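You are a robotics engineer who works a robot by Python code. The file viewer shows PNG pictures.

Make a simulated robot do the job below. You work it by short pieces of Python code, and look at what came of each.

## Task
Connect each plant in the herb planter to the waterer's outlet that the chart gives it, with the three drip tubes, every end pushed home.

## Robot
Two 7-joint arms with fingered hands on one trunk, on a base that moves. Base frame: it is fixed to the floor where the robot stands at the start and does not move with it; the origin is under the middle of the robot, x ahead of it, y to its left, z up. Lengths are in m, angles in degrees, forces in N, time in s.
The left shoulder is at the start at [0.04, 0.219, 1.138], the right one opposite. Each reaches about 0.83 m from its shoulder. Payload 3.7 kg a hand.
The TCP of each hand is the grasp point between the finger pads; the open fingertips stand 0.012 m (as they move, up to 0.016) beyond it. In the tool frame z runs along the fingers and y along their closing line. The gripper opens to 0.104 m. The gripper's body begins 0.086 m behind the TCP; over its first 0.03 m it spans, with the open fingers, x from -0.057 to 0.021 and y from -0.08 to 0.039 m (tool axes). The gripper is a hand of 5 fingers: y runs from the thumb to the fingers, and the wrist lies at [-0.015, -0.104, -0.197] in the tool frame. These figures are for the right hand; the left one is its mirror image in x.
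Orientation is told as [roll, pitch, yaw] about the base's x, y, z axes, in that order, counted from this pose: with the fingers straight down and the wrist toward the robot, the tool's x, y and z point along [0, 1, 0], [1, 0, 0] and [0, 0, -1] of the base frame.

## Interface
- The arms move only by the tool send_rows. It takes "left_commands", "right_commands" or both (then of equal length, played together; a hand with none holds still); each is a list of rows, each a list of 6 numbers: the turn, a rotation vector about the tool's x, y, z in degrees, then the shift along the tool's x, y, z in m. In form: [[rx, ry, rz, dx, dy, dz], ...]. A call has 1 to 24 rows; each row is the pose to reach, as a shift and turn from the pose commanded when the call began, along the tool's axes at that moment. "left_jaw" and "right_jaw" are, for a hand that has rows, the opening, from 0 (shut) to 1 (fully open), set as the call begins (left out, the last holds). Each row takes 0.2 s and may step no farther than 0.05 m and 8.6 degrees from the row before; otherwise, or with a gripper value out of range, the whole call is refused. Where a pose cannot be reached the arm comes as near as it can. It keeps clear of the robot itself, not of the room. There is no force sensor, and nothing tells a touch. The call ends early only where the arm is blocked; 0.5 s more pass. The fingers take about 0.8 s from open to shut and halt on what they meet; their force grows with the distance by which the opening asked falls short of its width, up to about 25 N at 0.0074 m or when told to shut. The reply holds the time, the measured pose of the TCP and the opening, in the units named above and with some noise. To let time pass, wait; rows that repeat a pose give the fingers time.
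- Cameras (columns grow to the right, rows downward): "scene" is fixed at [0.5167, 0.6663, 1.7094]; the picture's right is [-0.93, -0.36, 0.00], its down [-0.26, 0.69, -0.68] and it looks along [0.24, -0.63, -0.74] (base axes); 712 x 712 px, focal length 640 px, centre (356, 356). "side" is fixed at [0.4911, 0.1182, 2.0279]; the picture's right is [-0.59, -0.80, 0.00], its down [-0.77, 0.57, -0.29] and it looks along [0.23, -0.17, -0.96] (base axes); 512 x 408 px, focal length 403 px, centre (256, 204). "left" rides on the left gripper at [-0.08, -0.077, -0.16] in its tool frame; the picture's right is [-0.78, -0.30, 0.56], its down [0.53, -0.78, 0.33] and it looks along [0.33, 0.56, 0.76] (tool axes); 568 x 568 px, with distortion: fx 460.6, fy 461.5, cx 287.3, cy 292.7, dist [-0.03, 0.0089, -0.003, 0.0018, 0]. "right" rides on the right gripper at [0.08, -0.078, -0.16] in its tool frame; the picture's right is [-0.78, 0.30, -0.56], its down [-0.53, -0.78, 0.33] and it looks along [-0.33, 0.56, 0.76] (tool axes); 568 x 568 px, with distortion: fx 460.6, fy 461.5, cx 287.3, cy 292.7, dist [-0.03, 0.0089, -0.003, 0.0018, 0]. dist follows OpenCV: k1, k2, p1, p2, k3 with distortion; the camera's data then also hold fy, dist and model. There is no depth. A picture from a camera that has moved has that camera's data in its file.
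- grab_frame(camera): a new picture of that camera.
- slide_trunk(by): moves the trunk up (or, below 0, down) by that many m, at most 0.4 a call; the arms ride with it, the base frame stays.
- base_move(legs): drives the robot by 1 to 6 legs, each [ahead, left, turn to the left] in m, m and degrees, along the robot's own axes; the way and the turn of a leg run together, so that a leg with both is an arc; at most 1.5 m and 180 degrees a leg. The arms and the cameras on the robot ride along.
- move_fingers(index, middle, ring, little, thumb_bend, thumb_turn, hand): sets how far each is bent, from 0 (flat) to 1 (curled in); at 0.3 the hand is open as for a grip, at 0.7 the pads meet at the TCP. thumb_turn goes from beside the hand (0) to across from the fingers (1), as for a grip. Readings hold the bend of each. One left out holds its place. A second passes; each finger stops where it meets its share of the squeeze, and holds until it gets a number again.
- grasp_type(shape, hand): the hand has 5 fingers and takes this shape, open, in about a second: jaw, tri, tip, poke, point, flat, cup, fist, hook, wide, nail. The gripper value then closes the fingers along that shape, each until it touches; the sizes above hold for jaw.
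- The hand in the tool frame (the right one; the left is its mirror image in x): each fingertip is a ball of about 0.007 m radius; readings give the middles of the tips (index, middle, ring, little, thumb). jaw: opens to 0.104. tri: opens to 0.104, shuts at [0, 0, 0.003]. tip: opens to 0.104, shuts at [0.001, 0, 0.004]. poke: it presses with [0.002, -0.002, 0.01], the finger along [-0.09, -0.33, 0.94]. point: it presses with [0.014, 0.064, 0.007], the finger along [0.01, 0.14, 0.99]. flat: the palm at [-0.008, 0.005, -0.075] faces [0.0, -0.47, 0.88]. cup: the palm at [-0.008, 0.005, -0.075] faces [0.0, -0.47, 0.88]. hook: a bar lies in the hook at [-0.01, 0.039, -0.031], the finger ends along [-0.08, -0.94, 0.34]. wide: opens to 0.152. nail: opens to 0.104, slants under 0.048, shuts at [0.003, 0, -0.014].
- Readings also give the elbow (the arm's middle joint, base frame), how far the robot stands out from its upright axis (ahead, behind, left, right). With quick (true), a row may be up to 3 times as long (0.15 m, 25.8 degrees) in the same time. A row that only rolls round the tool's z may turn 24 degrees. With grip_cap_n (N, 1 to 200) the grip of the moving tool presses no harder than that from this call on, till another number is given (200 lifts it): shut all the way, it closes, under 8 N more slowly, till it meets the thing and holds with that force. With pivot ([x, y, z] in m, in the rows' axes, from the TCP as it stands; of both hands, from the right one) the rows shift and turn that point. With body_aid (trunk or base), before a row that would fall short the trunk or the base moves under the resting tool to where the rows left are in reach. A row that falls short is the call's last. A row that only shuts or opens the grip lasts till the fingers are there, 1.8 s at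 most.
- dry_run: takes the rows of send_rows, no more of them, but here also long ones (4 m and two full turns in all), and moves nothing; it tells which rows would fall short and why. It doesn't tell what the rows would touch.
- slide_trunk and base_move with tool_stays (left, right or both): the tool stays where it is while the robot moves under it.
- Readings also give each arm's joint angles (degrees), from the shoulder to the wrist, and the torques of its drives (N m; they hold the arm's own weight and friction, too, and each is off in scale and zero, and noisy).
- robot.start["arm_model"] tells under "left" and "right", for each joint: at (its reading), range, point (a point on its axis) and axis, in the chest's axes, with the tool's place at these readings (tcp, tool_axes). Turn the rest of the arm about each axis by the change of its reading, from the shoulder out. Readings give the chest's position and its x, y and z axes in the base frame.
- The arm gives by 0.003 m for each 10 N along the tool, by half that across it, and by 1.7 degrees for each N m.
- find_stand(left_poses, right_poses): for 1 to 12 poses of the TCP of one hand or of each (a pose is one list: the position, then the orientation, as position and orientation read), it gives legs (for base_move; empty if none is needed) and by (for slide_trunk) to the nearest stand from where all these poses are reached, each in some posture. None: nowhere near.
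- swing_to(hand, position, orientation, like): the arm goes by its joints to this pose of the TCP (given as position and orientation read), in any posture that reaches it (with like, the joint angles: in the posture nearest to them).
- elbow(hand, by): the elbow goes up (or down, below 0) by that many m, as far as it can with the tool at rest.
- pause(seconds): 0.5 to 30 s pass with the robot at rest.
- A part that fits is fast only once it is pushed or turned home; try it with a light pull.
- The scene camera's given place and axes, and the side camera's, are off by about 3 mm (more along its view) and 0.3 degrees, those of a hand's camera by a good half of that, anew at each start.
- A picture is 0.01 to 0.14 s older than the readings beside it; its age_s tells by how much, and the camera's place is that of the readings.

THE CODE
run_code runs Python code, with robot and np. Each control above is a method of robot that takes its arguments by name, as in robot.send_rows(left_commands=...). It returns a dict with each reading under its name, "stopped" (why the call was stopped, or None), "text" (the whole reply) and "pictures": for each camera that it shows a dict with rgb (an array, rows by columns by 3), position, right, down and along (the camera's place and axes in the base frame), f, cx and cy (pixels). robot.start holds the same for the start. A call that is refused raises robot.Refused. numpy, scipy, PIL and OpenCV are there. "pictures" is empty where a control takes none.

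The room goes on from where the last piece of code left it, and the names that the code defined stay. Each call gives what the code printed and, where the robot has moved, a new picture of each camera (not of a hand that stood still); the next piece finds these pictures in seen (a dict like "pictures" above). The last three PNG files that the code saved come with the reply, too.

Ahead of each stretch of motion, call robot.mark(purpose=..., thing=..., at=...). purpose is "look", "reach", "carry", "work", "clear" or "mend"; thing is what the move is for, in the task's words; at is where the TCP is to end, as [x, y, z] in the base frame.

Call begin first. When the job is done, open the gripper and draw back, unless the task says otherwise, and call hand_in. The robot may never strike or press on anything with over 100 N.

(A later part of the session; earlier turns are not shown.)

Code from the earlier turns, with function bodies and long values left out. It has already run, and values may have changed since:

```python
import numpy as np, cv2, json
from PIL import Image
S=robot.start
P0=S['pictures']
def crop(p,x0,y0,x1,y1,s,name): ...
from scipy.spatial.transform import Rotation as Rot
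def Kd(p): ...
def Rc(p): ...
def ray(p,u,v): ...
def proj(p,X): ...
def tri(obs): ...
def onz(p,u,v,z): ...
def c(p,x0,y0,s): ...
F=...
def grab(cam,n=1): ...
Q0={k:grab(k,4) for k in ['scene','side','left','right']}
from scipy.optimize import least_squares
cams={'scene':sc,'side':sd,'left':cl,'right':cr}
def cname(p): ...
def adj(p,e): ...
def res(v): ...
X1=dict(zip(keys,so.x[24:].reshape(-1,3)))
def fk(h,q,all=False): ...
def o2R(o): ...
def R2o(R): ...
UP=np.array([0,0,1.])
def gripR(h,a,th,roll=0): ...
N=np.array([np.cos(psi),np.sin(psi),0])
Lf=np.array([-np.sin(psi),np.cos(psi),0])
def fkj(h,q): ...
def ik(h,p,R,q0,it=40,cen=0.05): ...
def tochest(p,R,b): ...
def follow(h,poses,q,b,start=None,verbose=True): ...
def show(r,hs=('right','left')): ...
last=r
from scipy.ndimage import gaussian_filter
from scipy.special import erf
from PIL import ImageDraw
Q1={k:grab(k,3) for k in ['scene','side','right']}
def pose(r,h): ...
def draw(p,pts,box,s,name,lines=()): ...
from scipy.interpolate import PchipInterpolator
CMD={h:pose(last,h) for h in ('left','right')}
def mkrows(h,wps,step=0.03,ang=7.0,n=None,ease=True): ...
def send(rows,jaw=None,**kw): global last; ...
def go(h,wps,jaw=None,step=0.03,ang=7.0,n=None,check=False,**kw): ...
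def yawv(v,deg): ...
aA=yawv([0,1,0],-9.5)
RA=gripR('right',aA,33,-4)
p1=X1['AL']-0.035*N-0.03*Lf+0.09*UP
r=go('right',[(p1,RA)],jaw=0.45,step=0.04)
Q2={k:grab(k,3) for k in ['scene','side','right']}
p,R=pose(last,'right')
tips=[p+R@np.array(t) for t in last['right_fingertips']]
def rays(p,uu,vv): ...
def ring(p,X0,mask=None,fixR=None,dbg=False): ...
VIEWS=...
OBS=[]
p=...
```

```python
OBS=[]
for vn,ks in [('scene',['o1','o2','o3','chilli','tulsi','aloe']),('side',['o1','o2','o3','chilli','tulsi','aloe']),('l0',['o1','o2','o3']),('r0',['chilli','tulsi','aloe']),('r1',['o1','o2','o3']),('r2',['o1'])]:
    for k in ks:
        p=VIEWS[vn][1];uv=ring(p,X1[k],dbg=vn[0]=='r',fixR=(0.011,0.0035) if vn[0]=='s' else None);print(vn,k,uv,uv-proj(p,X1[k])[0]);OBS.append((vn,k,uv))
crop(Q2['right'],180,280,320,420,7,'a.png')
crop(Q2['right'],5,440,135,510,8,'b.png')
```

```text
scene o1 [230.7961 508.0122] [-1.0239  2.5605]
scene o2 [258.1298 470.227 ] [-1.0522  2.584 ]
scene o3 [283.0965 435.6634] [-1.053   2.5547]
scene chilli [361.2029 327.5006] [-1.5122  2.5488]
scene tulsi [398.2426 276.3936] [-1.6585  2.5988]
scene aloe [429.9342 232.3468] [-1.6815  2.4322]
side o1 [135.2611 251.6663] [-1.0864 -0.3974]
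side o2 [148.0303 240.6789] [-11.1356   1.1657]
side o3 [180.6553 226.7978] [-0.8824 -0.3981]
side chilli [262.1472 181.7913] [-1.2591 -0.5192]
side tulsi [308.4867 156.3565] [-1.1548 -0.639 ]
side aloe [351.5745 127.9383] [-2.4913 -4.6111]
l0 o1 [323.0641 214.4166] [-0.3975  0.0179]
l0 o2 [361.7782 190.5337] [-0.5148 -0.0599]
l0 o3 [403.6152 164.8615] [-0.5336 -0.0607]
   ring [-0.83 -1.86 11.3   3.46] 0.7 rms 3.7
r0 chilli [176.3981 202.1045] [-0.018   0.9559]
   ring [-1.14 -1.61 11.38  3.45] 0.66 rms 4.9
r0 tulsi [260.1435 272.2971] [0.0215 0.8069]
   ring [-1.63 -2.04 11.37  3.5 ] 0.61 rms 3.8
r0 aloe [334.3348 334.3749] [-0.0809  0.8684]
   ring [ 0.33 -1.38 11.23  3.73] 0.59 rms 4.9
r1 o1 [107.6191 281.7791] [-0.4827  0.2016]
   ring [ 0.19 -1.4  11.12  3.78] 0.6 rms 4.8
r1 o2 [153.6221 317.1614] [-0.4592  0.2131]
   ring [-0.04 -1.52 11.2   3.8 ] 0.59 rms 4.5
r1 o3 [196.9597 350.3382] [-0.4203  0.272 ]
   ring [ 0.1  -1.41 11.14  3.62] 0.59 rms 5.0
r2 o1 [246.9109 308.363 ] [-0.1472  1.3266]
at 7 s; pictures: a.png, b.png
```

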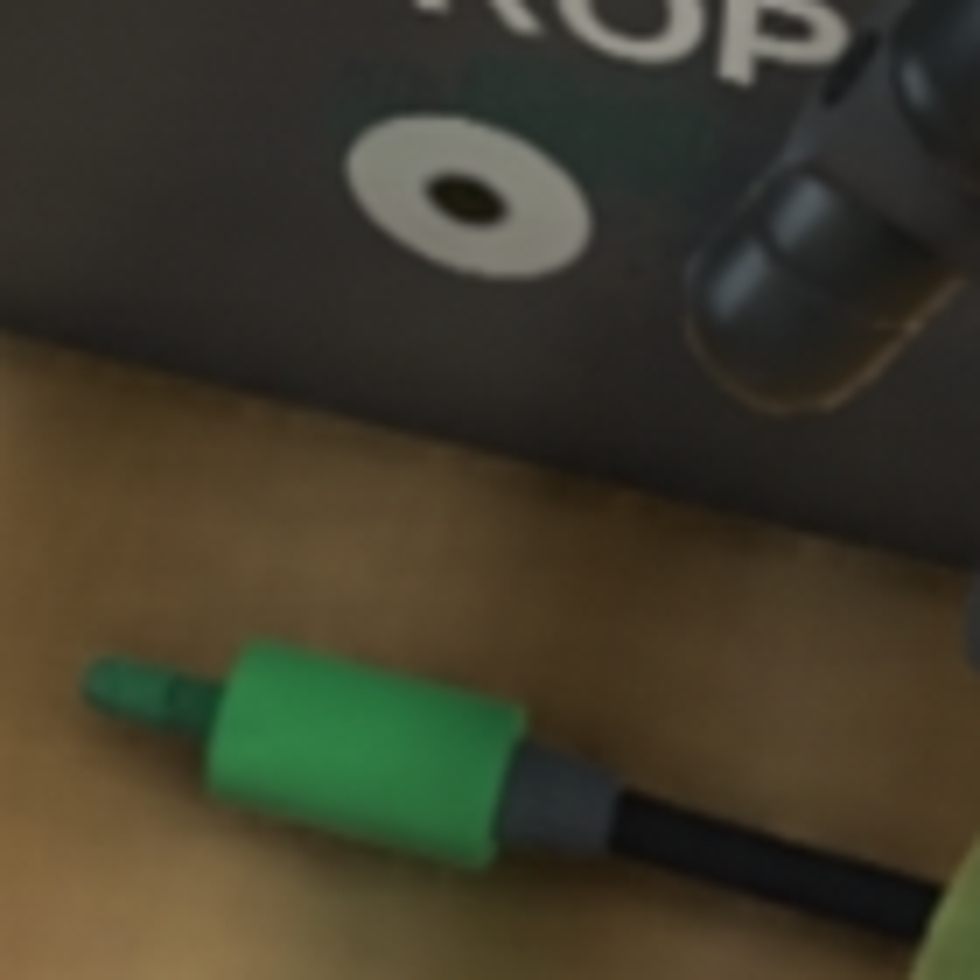

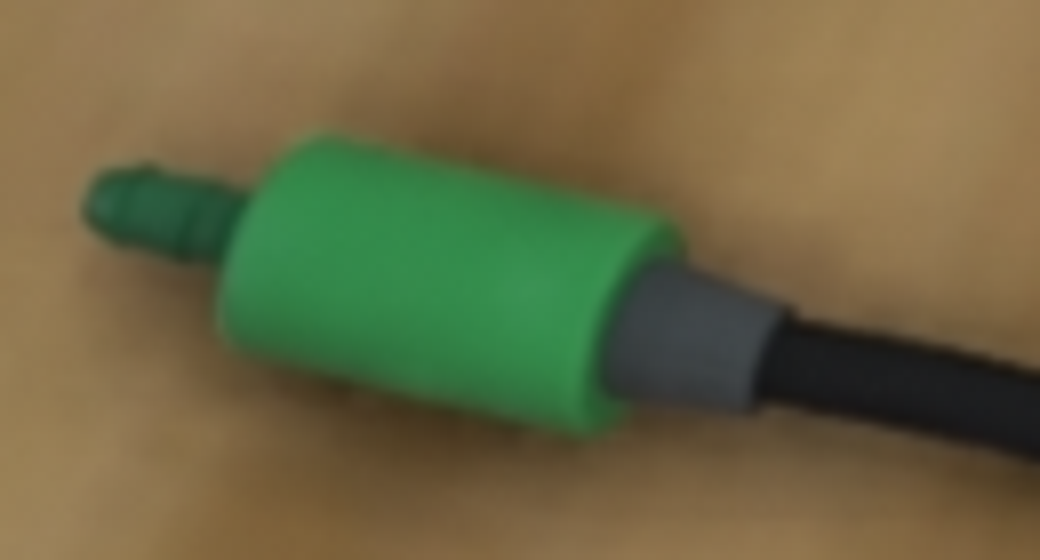

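```python
from scipy.spatial import ConvexHull
DIM=dict(r=0.0075,h=0.013,rp=0.003,tip=0.0265)
def basis(a):
    a=a/np.linalg.norm(a);u=UP-a*(a@UP);u/=np.linalg.norm(u);return a,np.cross(u,a),u
TT=np.linspace(0,2*np.pi,32,endpoint=False)
def circ(c,a,s,r):
    a,l,u=basis(a);return c+a*s+r*(np.outer(np.cos(TT),l)+np.outer(np.sin(TT),u))
def parts(c,a,D=None):
    D=D or DIM
    body=np.r_[circ(c,a,-D['h'],D['r']),circ(c,a,D['h'],D['r'])]
    pin=np.r_[circ(c,a,D['h'],D['rp']),circ(c,a,D['tip']-0.002,D['rp']),circ(c,a,D['tip'],D['rp']*0.6)]
    boot=np.r_[circ(c,a,-D['h'],0.0054),circ(c,a,-D['h']-0.010,0.0038)]
    return body,pin,boot
def sdist(uv,P):
    e=ConvexHull(uv).equations;return (P@e[:,:2].T+e[:,2]).max(1)
class PV:
    def __init__(s,p,c,a,mask=None,pad=5,bl=0.9):
        s.p=p;b,pn,bt=[proj(p,x) for x in parts(c,a)]
        al=np.r_[b,pn];H,W=p['rgb'].shape[:2]
        x0,y0=np.maximum(np.floor(al.min(0)-pad-2),0).astype(int);x1,y1=np.minimum(np.ceil(al.max(0)+pad+2),[W,H]).astype(int)
        uu,vv=np.meshgrid(np.arange(x0,x1),np.arange(y0,y1));P=np.c_[uu.ravel(),vv.ravel()]
        ok=np.minimum(sdist(b,P+.5),sdist(pn,P+.5))<pad
        if mask is not None: ok&=mask[P[:,1],P[:,0]]
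        P=P[ok];I=p['rgb'][P[:,1],P[:,0]].astype(float);s.P=P+.5;s.I=I[:,1]-I[:,0];s.bl=bl;s.box=(x0,y0,x1,y1)
        s.xy=(s.P-s.P.mean(0))/s.P.std()
    def res(s,c,a,D=None,p=None):
        p=p or s.p;b,pn,bt=[0.5-0.5*erf(sdist(proj(p,x),s.P)/(s.bl*1.414)) for x in parts(c,a,D)]
        behind=(p['position']-c)@a<-0.013
        if behind: b=b*(1-bt)
        else: bt=bt*(1-b)
        if (p['position']-c)@a>0.013: b=b*(1-pn)
        else: pn=pn*(1-b)
        bg=1-b-pn-bt;x,y=s.xy.T
        M=np.c_[b,b*x,b*y,pn,bt,bg,bg*x,bg*y]
        k=np.linalg.solve(M.T@M+1e-2*np.eye(8),M.T@s.I);s.k=k
        return (M@k-s.I)
def dirv(yaw,pit): y,t=np.radians([yaw,pit]);return np.array([np.cos(y)*np.cos(t),np.sin(y)*np.cos(t),np.sin(t)])
def yp(a): return np.degrees(np.arctan2(a[1],a[0])),np.degrees(np.arcsin(a[2]/np.linalg.norm(a)))
def overlay(p,c,a,name,s=8,extra=(),pad=25,gam=0.75):
    pr=[proj(p,x) for x in parts(c,a)];al=np.concatenate(pr+[proj(p,x) for x in extra])
    x0,y0=np.floor(al.min(0)-pad).astype(int);x1,y1=np.ceil(al.max(0)+pad).astype(int)
    s=min(s,1100/max(x1-x0,y1-y0))
    im=Image.fromarray((255*(p['rgb']/255.)**gam).astype(np.uint8)).crop((x0,y0,x1,y1)).resize((int((x1-x0)*s),int((y1-y0)*s)),Image.BICUBIC);d=ImageDraw.Draw(im)
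    for uv in pr:
        h=uv[ConvexHull(uv).vertices];h=(np.r_[h,h[:1]]-[x0,y0])*s;d.line([tuple(q) for q in h],fill=(255,0,255))
    for x in extra:
        h=proj(p,x);h=(np.r_[h,h[:1]]-[x0,y0])*s;d.line([tuple(q) for q in h],fill=(0,255,255))
    if name:im.save(name)
    return im
# per view fit at a fixed height -> pixel of the centre
PO=[]
for vn,ks in [('r2',['AL','BL']),('r1',['AL']),('l0',['AL','BL','CL']),('r0',['BR']),('scene',['AL','BL','CL','AR','BR','CR']),('side',['AL','BL','CL','AR','BR','CR'])]:
    p=VIEWS[vn][1]
    for k in ks:
        c0=X1[k].copy();a0=X1[k+'tip']-c0;y0=yp(a0)[0]
        if vn in('scene','side'):
            ob=[o for o in F[k] if o[0] is cams[vn]][0];c0=onz(p,ob[1],ob[2],c0[2])
        pv=PV(p,c0,dirv(y0,0),pad=4)
        free=vn=='r2'
        def f(v):
            D=dict(r=v[3]/1000,h=v[4]/1000,rp=v[5]/1000,tip=v[6]/1000) if free else None
            return pv.res(c0+np.array([v[0],v[1],0])/1000,dirv(v[2],0),D)
        s=least_squares(f,[0,0,y0]+([7.5,13,3,26.5] if free else []),loss='soft_l1',f_scale=10,diff_step=None,x_scale=1.0)
        c1=c0+np.array([s.x[0],s.x[1],0])/1000
        print(vn,k,s.x.round(2),c1,'rms',np.sqrt(np.mean(s.fun**2)).round(1));PO.append((vn,k,proj(p,c1)[0]))
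        if vn=='r2': overlay(p,c1,dirv(s.x[2],0),k+'.png')
```

```text
r2 AL [-0.54 -0.44 83.83  6.82 12.78  2.49 26.5 ] [0.8273 0.2827 0.8135] rms 5.9
r2 BL [-0.3  -1.18 86.65  6.88 12.84  2.48 26.55] [0.7589 0.3638 0.8136] rms 7.2
r1 AL [-0.58  0.01 83.2 ] [0.8273 0.2831 0.8135] rms 6.9
l0 AL [-0.39 -0.25 82.75] [0.8275 0.2829 0.8135] rms 6.8
l0 BL [-0.98 -0.9  85.97] [0.7582 0.364  0.8136] rms 6.8
l0 CL [-0.69 -0.42 83.47] [0.6357 0.3227 0.8135] rms 8.5
r0 BR [ -2.94   2.97 -92.38] [ 0.7056 -0.4843  0.8135] rms 10.7
scene AL [-0.25  0.22 83.46] [0.8276 0.2879 0.8135] rms 8.0
scene BL [-0.64  0.26 86.17] [0.7589 0.3687 0.8136] rms 9.1
scene CL [-0.91  1.43 83.16] [0.6366 0.328  0.8135] rms 9.9
scene AR [  0.35   6.81 -95.91] [ 0.7354 -0.5472  0.8135] rms 8.6
scene BR [ -0.31   6.28 -93.03] [ 0.7095 -0.4703  0.8135] rms 9.3
scene CR [ -0.33   6.71 -94.47] [ 0.5464 -0.5079  0.8135] rms 10.5
side AL [-0.56 -1.14 84.2 ] [0.8312 0.284  0.8135] rms 4.1
side BL [-1.03 -2.34 87.19] [0.762  0.3659 0.8136] rms 5.5
side CL [-0.95 -1.64 83.94] [0.6389 0.3247 0.8135] rms 5.4
side AR [  0.28   3.38 -96.39] [ 0.7384 -0.5604  0.8135] rms 6.7
side BR [ -0.48   1.5  -92.33] [ 0.7124 -0.4827  0.8135] rms 7.4
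side CR [  0.34   2.14 -94.37] [ 0.5478 -0.5206  0.8135] rms 7.9
at 7 s; pictures: AL.png, BL.png
```

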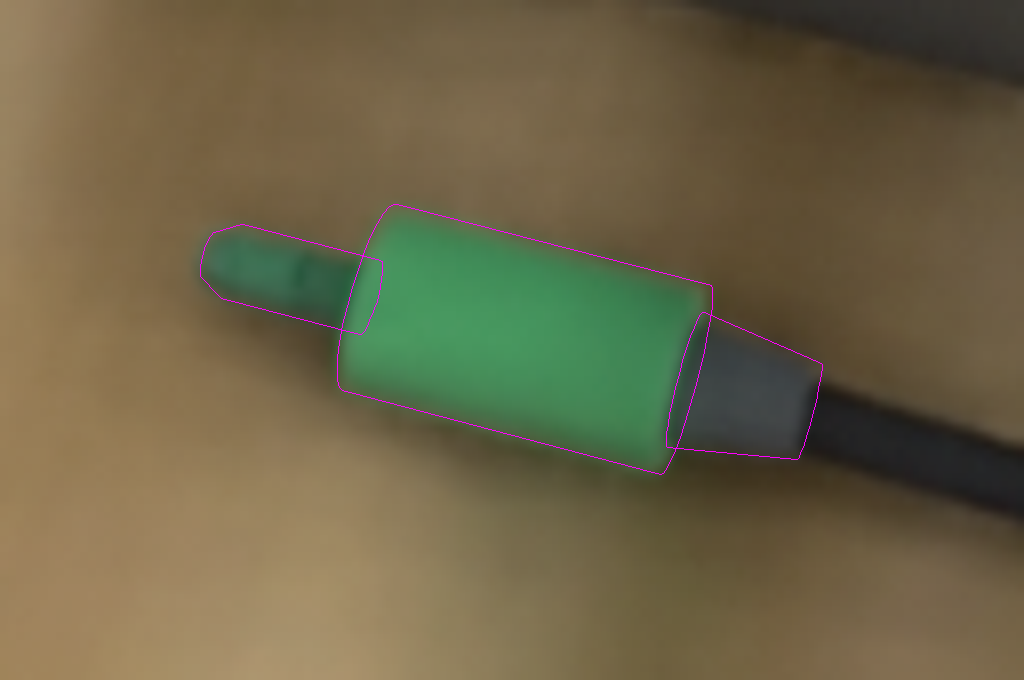

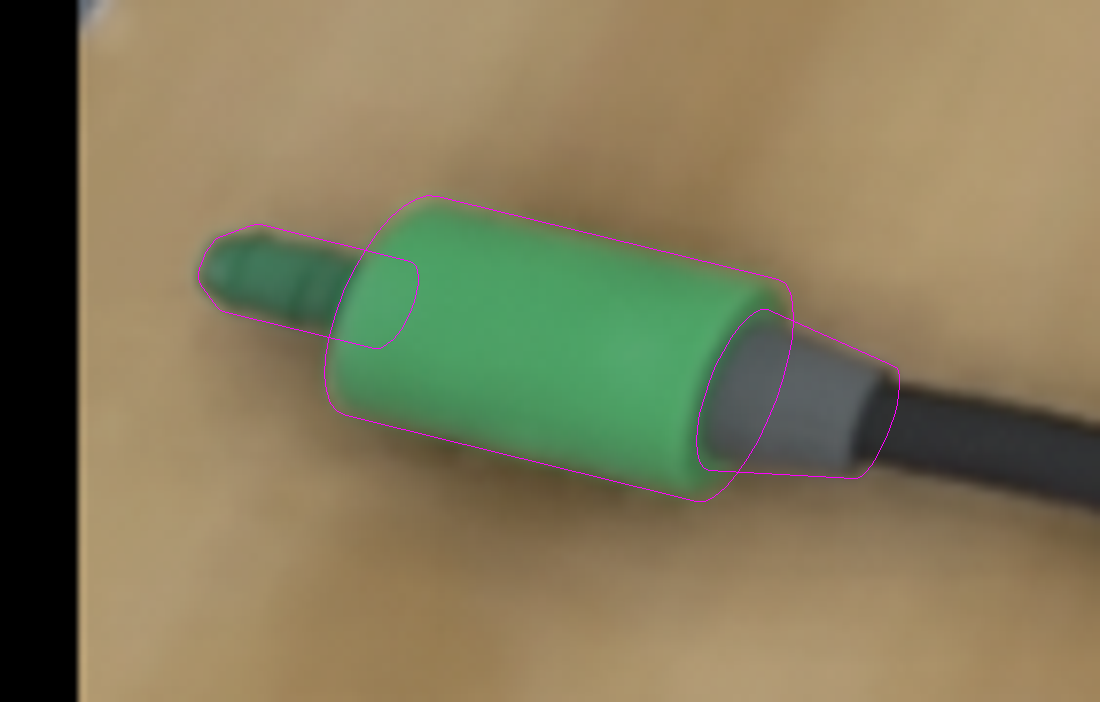

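```python
DIM.update(r=0.007,h=0.013,rp=0.0026,tip=0.0265)
OBS=[o for o in OBS if not(o[0]=='side' and o[1] in('o2','aloe'))]+[o for o in PO]
CN=['scene','side','left','right']
def adjc(p,e):
    q=dict(p);R=Rc(p);q['position']=p['position']+R.T@e[:3]
    R2=Rot.from_rotvec(e[3:6]).as_matrix().T@R
    q['right'],q['down'],q['along']=R2;return q
SC=np.r_[[1e-3]*3,[1e-3]*3]
def bundle(verbose=True):
    global E,XB,EV
    keys=sorted({o[1] for o in OBS});vs=[v for v in VIEWS if VIEWS[v][0] in('left','right')]
    byv={v:([keys.index(o[1]) for o in OBS if o[0]==v],np.array([o[2] for o in OBS if o[0]==v])) for v in VIEWS}
    n0=24+6*len(vs)
    def unpack(x):
        E={k:x[6*i:6*i+6]*1e-3 for i,k in enumerate(CN)};EV={k:x[24+6*i:30+6*i]*1e-3 for i,k in enumerate(vs)}
        return E,EV,x[n0:].reshape(-1,3)*1e-3
    def f(x,det=False):
        E,EV,pts=unpack(x);r=[];D=dict(zip(keys,pts))
        for v,(cn,p) in VIEWS.items():
            idx,uv=byv[v]
            if not idx: continue
            d=proj(adjc(p,E[cn]+EV.get(v,0)),pts[idx])-uv
            sg=np.array([0.15 if keys[i][0] in 'octa' and cn!='side' else 0.4 for i in idx])
            if det: print(v,[(keys[i],tuple(q.round(1))) for i,q in zip(idx,d)].__str__().replace('np.float64',''))
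            r.append((d/sg[:,None]).ravel())
        for k in CN:
            s=1 if k in('scene','side') else 0.55
            r+=[E[k][:3]/(np.array([0.002,0.002,0.004])*s),E[k][3:]/np.radians(0.2*s)]
        for k in vs: r+=[EV[k][:3]/0.0003,EV[k][3:]/np.radians(0.05)]
        for g,sg in [([k for k in keys if k[0] in 'ABC'],0.0003),(['o1','o2','o3'],0.0001),(['chilli','tulsi','aloe'],0.0001)]:
            zs=np.array([D[k][2] for k in g]);r.append((zs-zs.mean())/sg)
        r+=[(D['o1']+D['o3']-2*D['o2'])/0.0001,(D['chilli']+D['aloe']-2*D['tulsi'])/0.0001]
        return np.concatenate(r)
    X0=globals().get('XB',{})
    x0=np.r_[np.zeros(n0),np.concatenate([X0.get(k,X1.get(k)) for k in keys])*1e3]
    s=least_squares(f,x0,loss='soft_l1',f_scale=1.5)
    E,EV,pts=unpack(s.x);XB=dict(zip(keys,pts))
    sd_=np.sqrt(np.diag(np.linalg.inv(s.jac.T@s.jac)))
    if verbose:
        f(s.x,True)
        for i,k in enumerate(CN):print(k,(E[k][:3]*1e3).round(2),np.degrees(E[k][3:]).round(3),'sd',sd_[6*i:6*i+3].round(2))
        for k,q in zip(keys,sd_[n0:].reshape(-1,3)):print(k,XB[k],q.round(2))
        for a,b in(('o1','o3'),('chilli','aloe')):
            d=XB[a]-XB[b];print(np.linalg.norm(d)/2,np.degrees(np.arctan2(-d[0],d[1])))
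bundle()
```

```text
scene [('o1', ((0.0), (-0.0))), ('o2', ((-0.0), (-0.0))), ('o3', ((-0.0), (-0.0))), ('chilli', ((0.0), (-0.0))), ('tulsi', ((-0.0), (-0.1))), ('aloe', ((-0.0), (0.1))), ('AL', ((-0.1), (-0.0))), ('BL', ((-0.1), (0.4))), ('CL', ((0.0), (-0.1))), ('AR', ((0.0), (-0.1))), ('BR', ((0.1), (-0.3))), ('CR', ((0.0), (-0.2)))]
side [('o1', ((0.1), (-0.1))), ('o3', ((-0.0), (-0.2))), ('chilli', ((0.1), (-0.1))), ('tulsi', ((0.0), (-0.1))), ('AL', ((-0.1), (0.1))), ('BL', ((-0.0), (0.1))), ('CL', ((0.1), (0.1))), ('AR', ((-0.1), (0.0))), ('BR', ((0.0), (0.0))), ('CR', ((-0.1), (0.1)))]
l0 [('o1', ((0.0), (-0.0))), ('o2', ((0.0), (0.0))), ('o3', ((0.0), (-0.0))), ('AL', ((-0.1), (-0.1))), ('BL', ((-0.3), (0.0))), ('CL', ((-0.2), (-0.0)))]
r0 [('chilli', ((-0.0), (-0.0))), ('tulsi', ((-0.0), (0.0))), ('aloe', ((0.1), (0.0))), ('BR', ((-0.1), (-0.1)))]
r1 [('o1', ((0.0), (0.0))), ('o2', ((-0.0), (-0.0))), ('o3', ((-0.0), (0.0))), ('AL', ((0.0), (-0.1)))]
r2 [('o1', ((-0.0), (-0.0))), ('AL', ((0.0), (0.1))), ('BL', ((0.2), (0.1)))]
scene [-0.12 -1.02 -4.02] [0.144 0.054 0.019] sd [1.66 1.72 1.9 ]
side [0.72 0.03 0.39] [-0.035  0.081  0.018] sd [1.89 1.83 2.04]
left [ 0.27  0.1  -0.32] [-0.002  0.042  0.082] sd [0.98 0.97 1.54]
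right [ 0.03 -0.16  0.77] [ 0.097  0.025 -0.037] sd [0.9  0.91 1.45]
AL [0.8305 0.2831 0.8085] [1.6  0.97 1.89]
AR [ 0.737  -0.5643  0.8085] [2.14 2.47 1.89]
BL [0.7609 0.3654 0.8086] [1.41 1.09 1.87]
BR [ 0.7108 -0.4867  0.8084] [1.99 1.99 1.88]
CL [0.6374 0.3238 0.8084] [1.34 1.06 1.88]
CR [ 0.5456 -0.5242  0.8085] [1.94 2.41 1.89]
aloe [ 0.7809 -0.4892  0.8472] [1.88 1.86 1.69]
chilli [ 0.8183 -0.1514  0.8472] [1.68 1.31 1.68]
o1 [0.8664 0.2808 0.8465] [1.69 0.94 1.83]
o2 [0.8581 0.2062 0.8465] [1.68 0.96 1.83]
o3 [0.8499 0.1316 0.8465] [1.68 1.03 1.83]
tulsi [ 0.7996 -0.3203  0.8472] [1.76 1.55 1.69]
0.07504820642658341 -6.291636142526681
0.16992366534920147 -6.3162018732621625
at 7 s; pictures: none, as the robot has not moved
```

```python
psi=np.radians(-6.3)
PT=np.array([0,-0.0005,0.0036])
RA=gripR('right',aA,33,-2)
aAL=dirv(83.4,0)
cA=XB['AL']-0.001*aAL-0.011*N
pA=cA-RA@PT
r=go('right',[(pA+0.018*UP,RA)],step=0.025)
Q3={k:grab(k,3) for k in ['scene','right']}
def cam(cn,p): return adjc(p,E[cn])
def tipsW(r,h):
    p,R=pose(r,h);return [p+R@np.array(t) for t in r[h+'_fingertips']]
def ball(p,c,r=0.007):
    return circ(c,c-p['position'],0,r)
q=cam('right',Q3['right']);T=tipsW(last,'right')
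overlay(q,XB['AL'],aAL,'a.png',extra=[ball(q,T[0]),ball(q,T[4]),circ(XB['o1'],N,0,0.011)],pad=50)
q=cam('scene',Q3['scene'])
overlay(q,XB['AL'],aAL,'b.png',extra=[ball(q,T[0]),ball(q,T[4])],pad=50)
```

```text
right n 5 t 8.7 stopped None pos [0.819  0.2826 0.8299] dev mm [-0.6  1.3  0.4] deg [ 0.26 -0.25 -0.09] w 0.0465
   q [81.8, 43.4, -107.6, 91.4, -143.0, 27.7, -74.5] tq [13.77, 0.92, 6.96, 0.2, -0.62, -0.3, 0.04] tips [-0.0001, 0.0295, 0.0042] [-0.0001, -0.0306, 0.003] chest [0.2206, 0.4037, 1.1385]
at 9 s; pictures: scene, right, side, a.png, b.png
```

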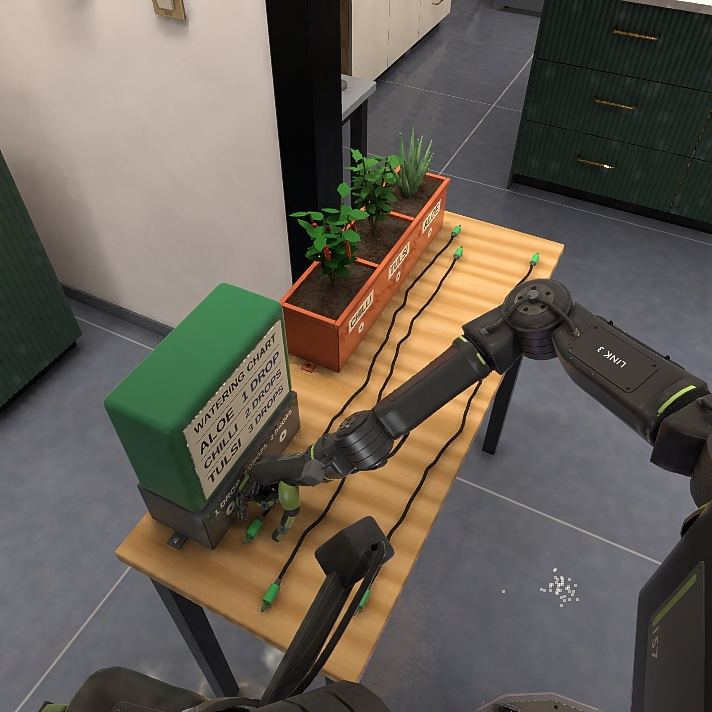

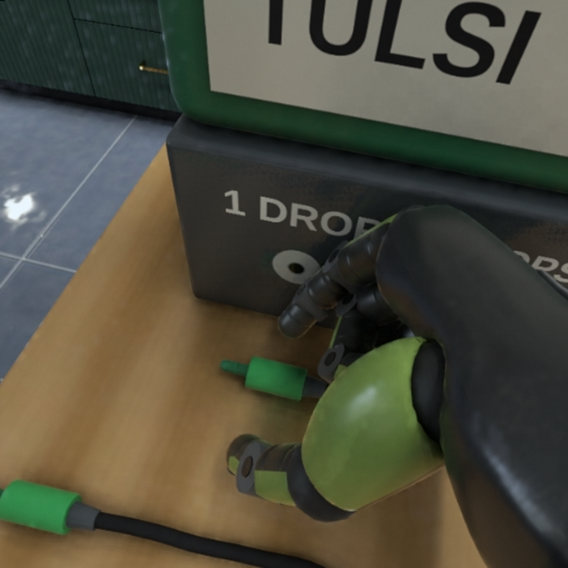

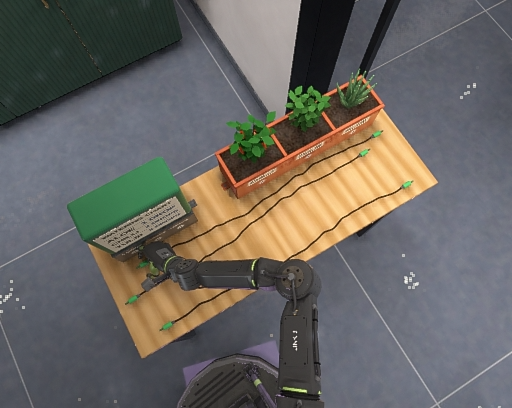

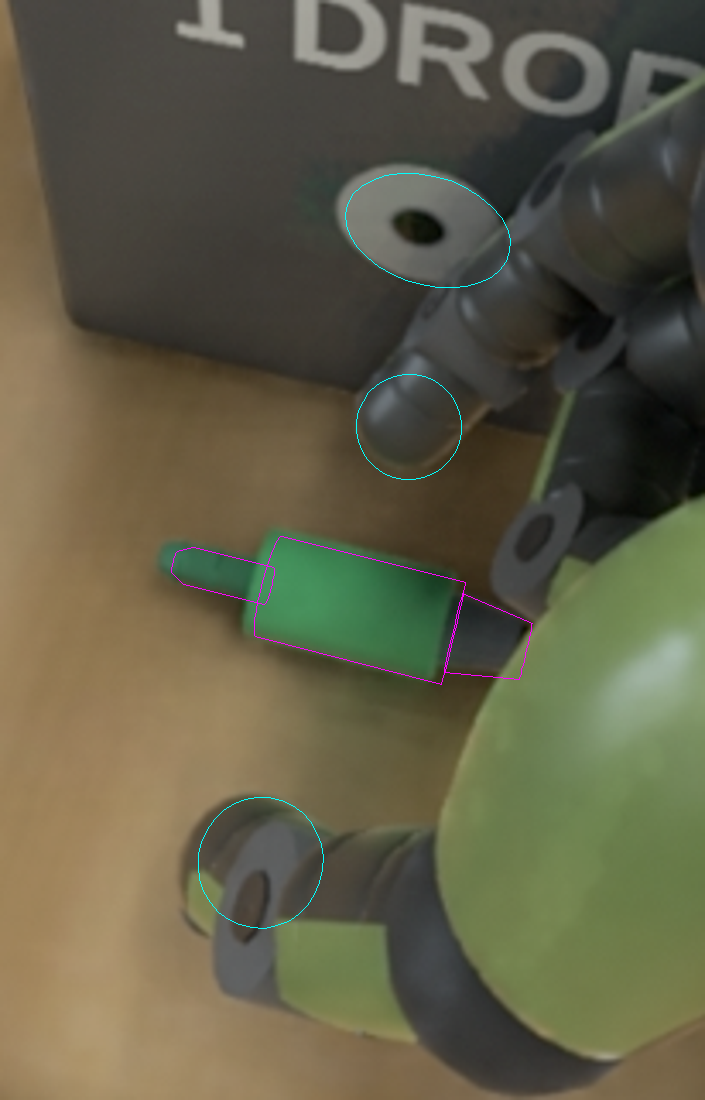

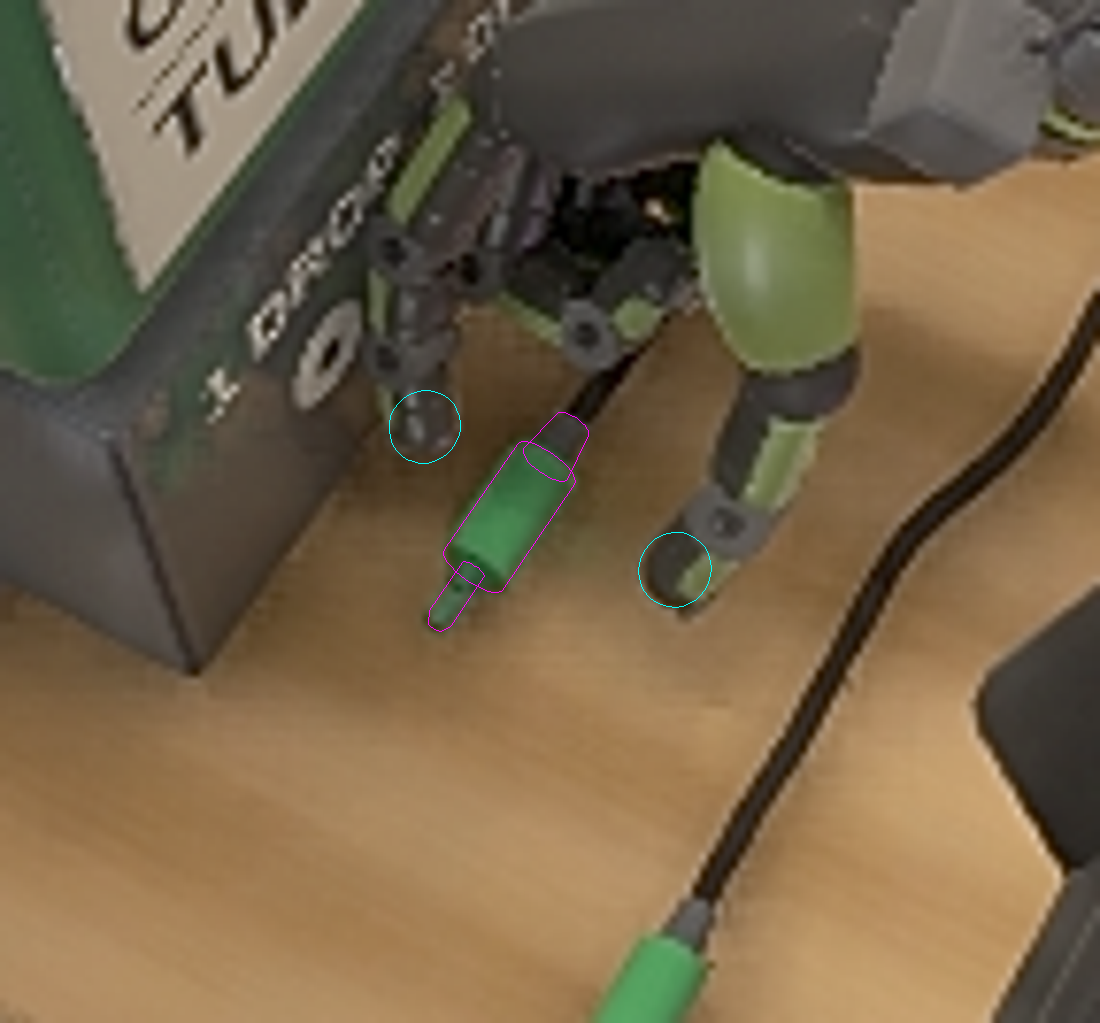

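```python
def camtool(r,h,p):
    P,R=pose(r,h);return R.T@(p['position']-P),np.degrees(Rot.from_matrix(R.T@Rc(p).T).as_rotvec())
print(camtool(S,'right',P0['right']));print(camtool(last,'right',Q3['right']));print(camtool(last,'right',seen['right']))
print(Q3['right']['position'],seen['right']['position'],seen['right']['age_s'],Q3['right']['age_s'],Q3['right']['r'])
def fkw(r,h):
    p,R=fk(h,r[h+'_joint angles']);C=np.array(r['chest axes']).T
    return np.array(r['chest position'])+C@p,C@R
for rr in (S,last):
    p,R=fkw(rr,'right');P,RR=pose(rr,'right');print('fk-read',(p-P)*1000,np.degrees(Rot.from_matrix(R@RR.T).as_rotvec()))
def polymask(p,polys,base=True):
    im=Image.new('L',p['rgb'].shape[1::-1],255 if base else 0);d=ImageDraw.Draw(im)
    for q in polys:d.polygon([tuple(x) for x in q],fill=0 if base else 255)
    return np.array(im)>0
def plugpix(p,c0,y0,mask=None,pad=4):
    for i in range(2):
        pv=PV(p,c0,dirv(y0,0),mask=mask,pad=pad)
        s=least_squares(lambda v:pv.res(c0+np.array([v[0],v[1],0])/1000,dirv(v[2],0)),[0,0,y0],loss='soft_l1',f_scale=10)
        c0=c0+np.array([s.x[0],s.x[1],0])/1000;y0=s.x[2]
    return proj(p,c0)[0],c0,y0
p=Q3['right'];VIEWS['r3']=('right',p)
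m=polymask(p,[[(322,255),(300,285),(290,300),(340,300),(350,255)]])
OBS.append(('r3','o1',ring(p,XB['o1'],mask=m,dbg=True)))
for k,y in(('AL',83.4),('BL',86.3)):
    uv,c1,y1=plugpix(p,XB[k],y);print(k,c1,y1);OBS.append(('r3',k,uv))
bundle()
print({k:(v*1e3).round(2) for k,v in EV.items()})
```

```text
(array([ 0.0803, -0.0782, -0.1609]), array([-38.6221,  38.4798, 143.7095]))
(array([ 0.0806, -0.0768, -0.1599]), array([-38.5641,  38.455 , 143.7332]))
(array([ 0.0806, -0.0768, -0.1599]), array([-38.5641,  38.455 , 143.7332]))
[0.7332 0.2764 1.0047] [0.7332 0.2764 1.0047] 0.032 0.032 {'stopped': None, 'text': 'taken', 'taken': ''}
fk-read [-2.4338 -0.4343  1.4682] [ 0.1572 -0.1136 -0.0097]
fk-read [-1.0697 -0.9531 -0.6215] [-0.0173 -0.0512 -0.0246]
   ring [ 1.12  0.15 11.22  3.68] 0.69 rms 9.3
AL [0.8307 0.2845 0.8085] 83.63824188124494
BL [0.7609 0.3676 0.8086] 86.66750343684483
scene [('o1', ((0.0), (-0.0))), ('o2', ((-0.0), (-0.0))), ('o3', ((-0.0), (-0.0))), ('chilli', ((0.0), (-0.0))), ('tulsi', ((-0.0), (-0.1))), ('aloe', ((-0.0), (0.1))), ('AL', ((-0.1), (-0.0))), ('BL', ((-0.2), (0.4))), ('CL', ((0.1), (-0.1))), ('AR', ((0.0), (-0.1))), ('BR', ((0.1), (-0.3))), ('CR', ((0.0), (-0.2)))]
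side [('o1', ((0.1), (-0.1))), ('o3', ((-0.0), (-0.2))), ('chilli', ((0.1), (-0.1))), ('tulsi', ((0.0), (-0.1))), ('AL', ((-0.1), (0.1))), ('BL', ((-0.1), (0.2))), ('CL', ((0.1), (0.1))), ('AR', ((-0.1), (0.0))), ('BR', ((0.0), (0.0))), ('CR', ((-0.1), (0.1)))]
l0 [('o1', ((0.1), (0.0))), ('o2', ((0.0), (0.0))), ('o3', ((-0.0), (-0.0))), ('AL', ((-0.2), (-0.1))), ('BL', ((-0.4), (0.0))), ('CL', ((-0.2), (-0.0)))]
r0 [('chilli', ((-0.0), (-0.0))), ('tulsi', ((-0.0), (-0.0))), ('aloe', ((0.1), (0.0))), ('BR', ((-0.1), (-0.1)))]
r1 [('o1', ((0.1), (0.0))), ('o2', ((-0.0), (-0.0))), ('o3', ((-0.0), (0.0))), ('AL', ((-0.0), (-0.2)))]
r2 [('o1', ((-0.0), (-0.0))), ('AL', ((-0.0), (0.0))), ('BL', ((-0.1), (-0.2)))]
r3 [('o1', ((-0.0), (-0.0))), ('AL', ((0.1), (0.1))), ('BL', ((0.3), (0.2)))]
scene [-0.31 -0.99 -4.46] [0.141 0.033 0.03 ] sd [1.67 1.72 1.74]
side [ 0.64 -0.01  0.3 ] [-0.033  0.05   0.022] sd [1.87 1.83 2.05]
left [ 0.04  0.04 -0.21] [0.004 0.015 0.089] sd [0.96 0.96 1.54]
right [0.31 0.04 0.77] [ 0.174 -0.012 -0.027] sd [0.91 0.9  1.47]
AL [0.831  0.2837 0.8089] [1.45 0.95 1.65]
AR [ 0.7375 -0.5634  0.8089] [2.09 2.33 1.66]
BL [0.7614 0.3662 0.809 ] [1.32 1.03 1.63]
BR [ 0.7113 -0.4859  0.8088] [1.93 1.88 1.65]
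CL [0.6378 0.3243 0.8088] [1.29 1.04 1.65]
CR [ 0.5461 -0.5233  0.8089] [1.94 2.29 1.66]
aloe [ 0.7814 -0.4884  0.8476] [1.83 1.82 1.61]
chilli [ 0.8187 -0.1508  0.8475] [1.59 1.32 1.6 ]
o1 [0.8668 0.2813 0.8467] [1.52 0.93 1.57]
o2 [0.8586 0.2067 0.8467] [1.52 0.96 1.57]
o3 [0.8504 0.1321 0.8467] [1.53 1.03 1.57]
tulsi [ 0.8    -0.3196  0.8475] [1.69 1.54 1.6 ]
0.07504262570486132 -6.285894409767104
0.16985577830646809 -6.315276567031647
{'l0': array([ 0.  ,  0.  , -0.  ,  0.01,  0.05,  0.29]), 'r0': array([ 0.01, -0.09, -0.04,  0.58,  0.11,  0.07]), 'r1': array([-0.01,  0.02,  0.02, -0.17, -0.01,  0.13]), 'r2': array([-0.31, -0.2 , -0.01,  0.4 , -0.65,  0.34]), 'r3': array([ 0.35,  0.29,  0.04, -0.32,  0.47, -0.7 ])}
at 9 s; pictures: none, as the robot has not moved
```

```python
r=go('right',[(CMD['right'][0]-0.0172*UP,RA)],step=0.008,n=3)
Q4={k:grab(k,2) for k in ['right']}
r=send({'right':np.zeros((1,6))},{'right':0.0},grip_cap_n=7)
print(r['text'][:200]); print(r['right_fingertips'],r['right_bend'])
Q5={k:grab(k,3) for k in ['scene','right']}
q=cam('right',Q5['right']);T=tipsW(last,'right')
overlay(q,XB['AL']-0.011*N,aAL,'a.png',extra=[ball(q,T[0]),ball(q,T[4])],pad=50)
q=cam('scene',Q5['scene'])
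overlay(q,XB['AL']-0.011*N,aAL,'b.png',extra=[ball(q,T[0]),ball(q,T[4])],pad=30)
```

```text
right n 3 t 9.6 stopped None pos [0.8205 0.2839 0.8139] dev mm [0.9 2.6 1.6] deg [ 0.25 -0.35  0.01] w 0.0465
   q [79.1, 42.5, -106.5, 89.7, -145.6, 26.9, -73.4] tq [13.78, 1.26, 5.51, 0.16, -0.41, -0.39, -0.1] tips [-0.0001, 0.0295, 0.0042] [-0.0001, -0.0306, 0.003] chest [0.2205, 0.4037, 1.1385]
right n 1 t 11.9 stopped None pos [0.819  0.2834 0.8124] dev mm [-0.6  2.1  0.1] deg [ 0.28 -0.15 -0.09] w 0.0085
   q [79.0, 42.6, -106.5, 89.7, -145.5, 26.9, -73.5] tq [13.68, 1.56, 5.35, -0.39, -0.45, -0.11, -0.12] tips [0.0012, 0.0078, 0.0038] [0.0018, -0.0162, 0.0034] chest [0.22, 0.4032, 1.1396]
t: 11.9
left_position: [0.6469, 0.6298, 1.2671]
left_orientation: [-0.1, 0.2, 0.7]
left_grip_width: 0.1036
left_shape: jaw
left_bend: [0.3, 0.3, 0.3, 0.3, 0.3, 0.97]
left_fingertips: [[-0.0058, 0.0582
[[0.0012, 0.0078, 0.0038], [-0.0093, -0.0035, -0.0516], [-0.0256, -0.0065, -0.0596], [-0.0365, -0.0084, -0.0665], [0.0018, -0.0162, 0.0034]] [0.69, 0.96, 0.98, 0.99, 0.65, 1.0]
at 12 s; pictures: scene, right, side, a.png, b.png
```

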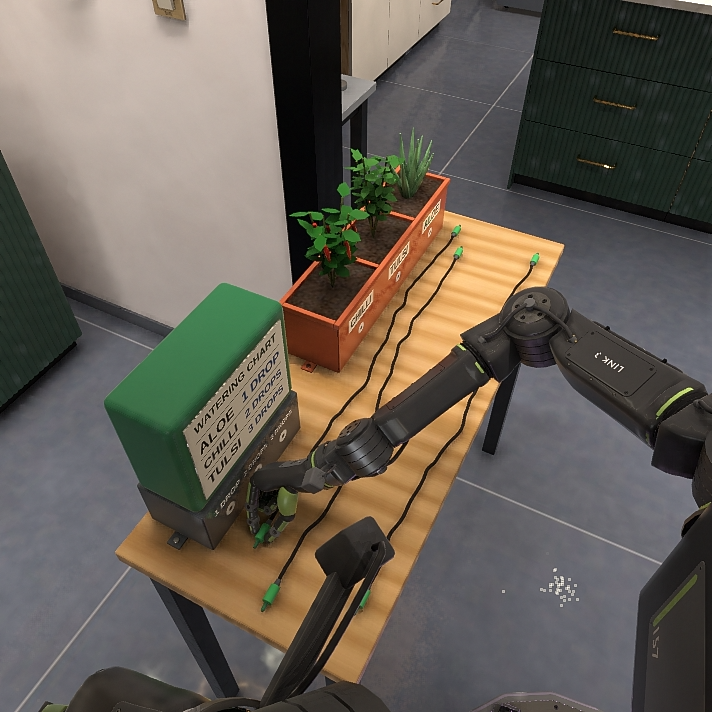

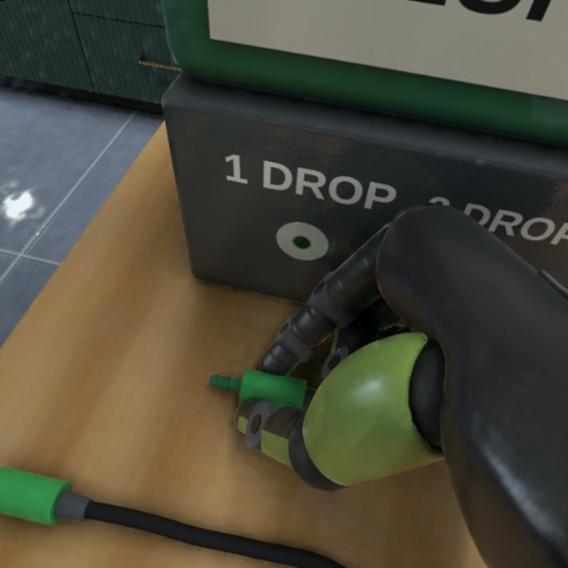

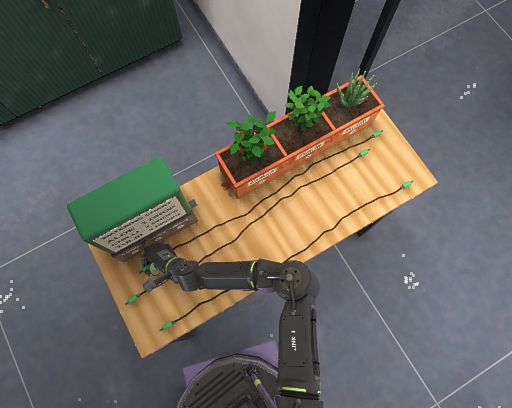

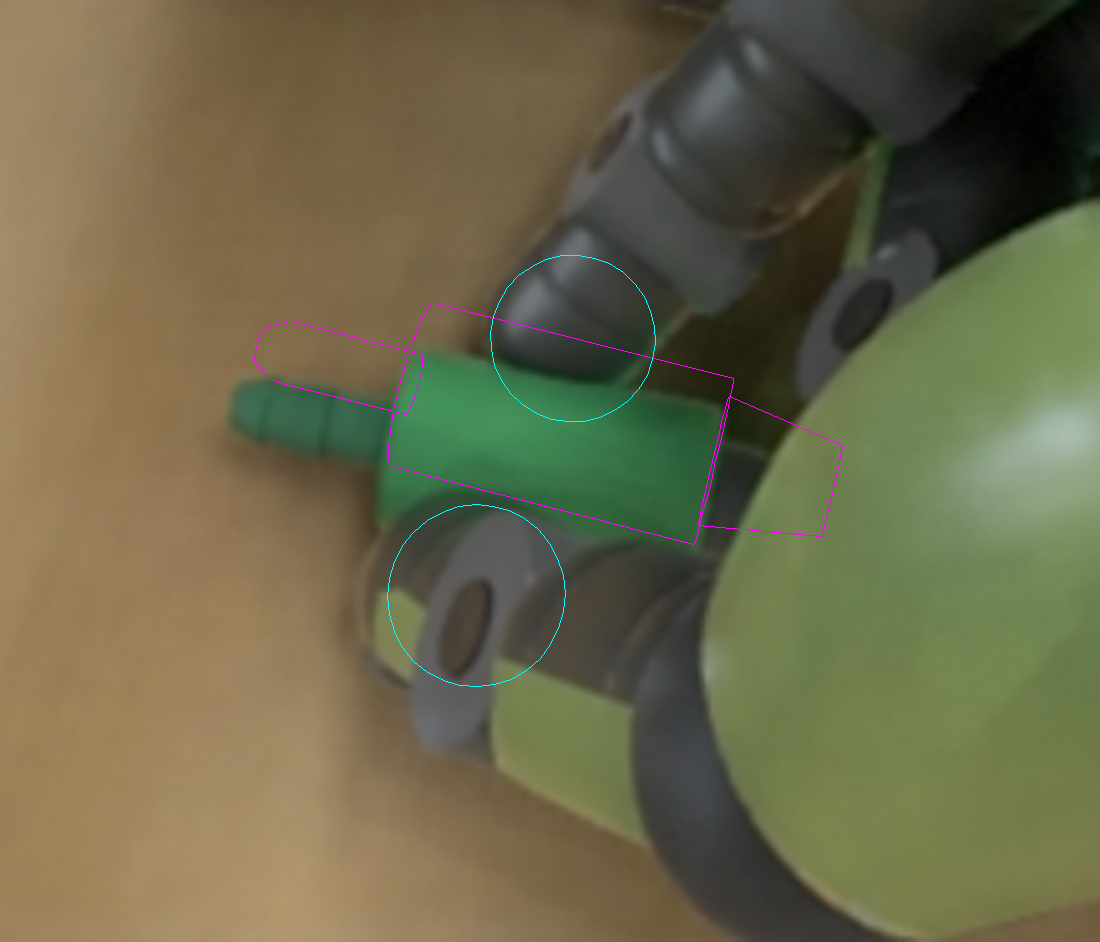

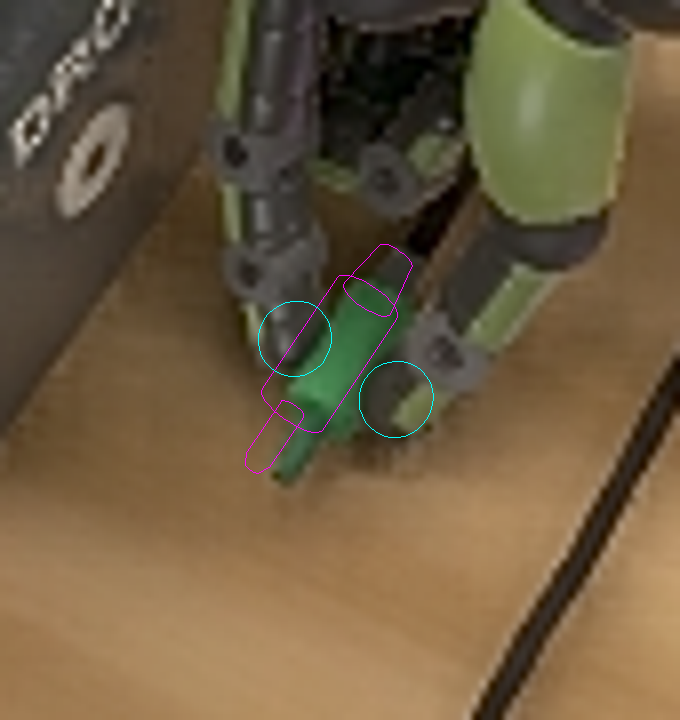

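```python
def shiftcam(p,Xk,uv):
    # move the camera across its line of sight so that Xk projects on uv
    o,r=ray(p,*uv);d=Xk-o;q=dict(p);q['position']=o+(d-r*(d@r));return q
def thumbmask(p):
    # pixels that look like the yellow-green shells
    I=p['rgb'].astype(float);m=(I[...,0]>I[...,2]*1.15)&(I[...,1]>I[...,0]*1.03)&(I[...,1]-I[...,2]>25)
    return m
def fitplug(views,c0,a0,prior=None,it=2,pad=4):
    y0,t0=yp(a0)
    for i in range(it):
        pvs=[(PV(p,c0,dirv(y0,t0),mask=m,pad=pad),w) for p,m,w in views]
        def f(v):
            c=c0+v[:3]/1000;a=dirv(v[3],v[4]);r=[]
            for pv,w in pvs:
                e=pv.res(c,a);r.append(np.sign(e)*np.sqrt(200*(np.sqrt(1+(e/10)**2)-1))*w/25)
            if prior:r.append(np.atleast_1d(prior(c,a)))
            return np.concatenate(r)
        s=least_squares(f,[0,0,0,y0,t0])
        c0=c0+s.x[:3]/1000;y0,t0=s.x[3:]
    sd_=np.sqrt(np.diag(np.linalg.inv(s.jac.T@s.jac)))
    print('plug',c0,'yaw %.1f pitch %.1f'%(y0,t0),'sd',sd_.round(2),'tip',c0+dirv(y0,t0)*DIM['tip'])
    return c0,dirv(y0,t0)
for Q in (Q4,Q5):
    q=cam('right',Q['right']);uv=ring(q,XB['o1'],dbg=True);q2=shiftcam(q,XB['o1'],uv);print(Q['right']['position'],(q2['position']-q['position'])*1000)
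TH_R=[(232,420),(238,402),(250,395),(262,396),(276,405),(290,406),(304,409),(306,398),(312,388),(340,388),(340,470),(232,470)]
mR=polymask(q2,[TH_R])
qs=cam('scene',Q5['scene'])
T=tipsW(last,'right')
def ballmask(p,cs,r=0.008): return polymask(p,[proj(p,ball(p,c,r)) for c in cs])
ms=ballmask(qs,[T[4]],0.009)
c1,a1=fitplug([(q2,mR,1),(qs,ms,1)],XB['AL']-0.015*N,dirv(86,0))
c2,a2=fitplug([(q2,mR,1)],XB['AL']-0.015*N,dirv(86,0))
overlay(q2,c1,a1,'a.png',extra=[ball(q2,T[0]),ball(q2,T[4])],pad=20)
overlay(qs,c1,a1,'b.png',extra=[ball(qs,T[0]),ball(qs,T[4])],pad=10,s=16)
def tipsfromcam(r,h,q,p):
    # fingertips in the frame of the (corrected) camera q; p is the raw picture
    R=Rc(p).T@CAMR[h].T; P=p['position']-R@CAMP[h]+(q['position']-cam(h,p)['position'])
    return [P+R@np.array(t) for t in r[h+'_fingertips']]
CAMP={'right':np.array([0.0802,-0.0776,-0.1602]),'left':np.array([-0.0802,-0.0776,-0.1602])}
CAMR={h:pose(S,h)[1].T@Rc(P0[h]).T for h in('left','right')}
T2=tipsfromcam(last,'right',q2,Q5['right'])
B=np.array(basis(a1))
print('tips in plug frame (axial,left,up) mm',(B@(T2[0]-c1))*1000,(B@(T2[4]-c1))*1000,T2[0],T2[4])
```

```text
ring [ 0.5  -0.99 11.14  3.63] 0.62 rms 10.9
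[0.7323 0.2774 0.9888] [ 0.4736 -0.482   0.4301]
   ring [ 0.29  0.39 11.09  3.65] 0.61 rms 5.0
[0.7331 0.2774 0.9879] [-0.2061 -0.2927 -0.2053]
plug [0.8157 0.285  0.8086] yaw 88.4 pitch 3.7 sd [0.29 0.11 0.57 0.45 0.86] tip [0.8165 0.3115 0.8103]
plug [0.8164 0.2853 0.8072] yaw 88.9 pitch 4.5 sd [0.41 0.14 0.8  0.49 0.91] tip [0.8169 0.3117 0.8093]
tips in plug frame (axial,left,up) mm [  0.9402 -11.9721   1.9657] [ 4.5481 11.7615  1.4963] [0.8277 0.2855 0.8106] [0.8041 0.2898 0.8104]
at 12 s; pictures: a.png, b.png
```

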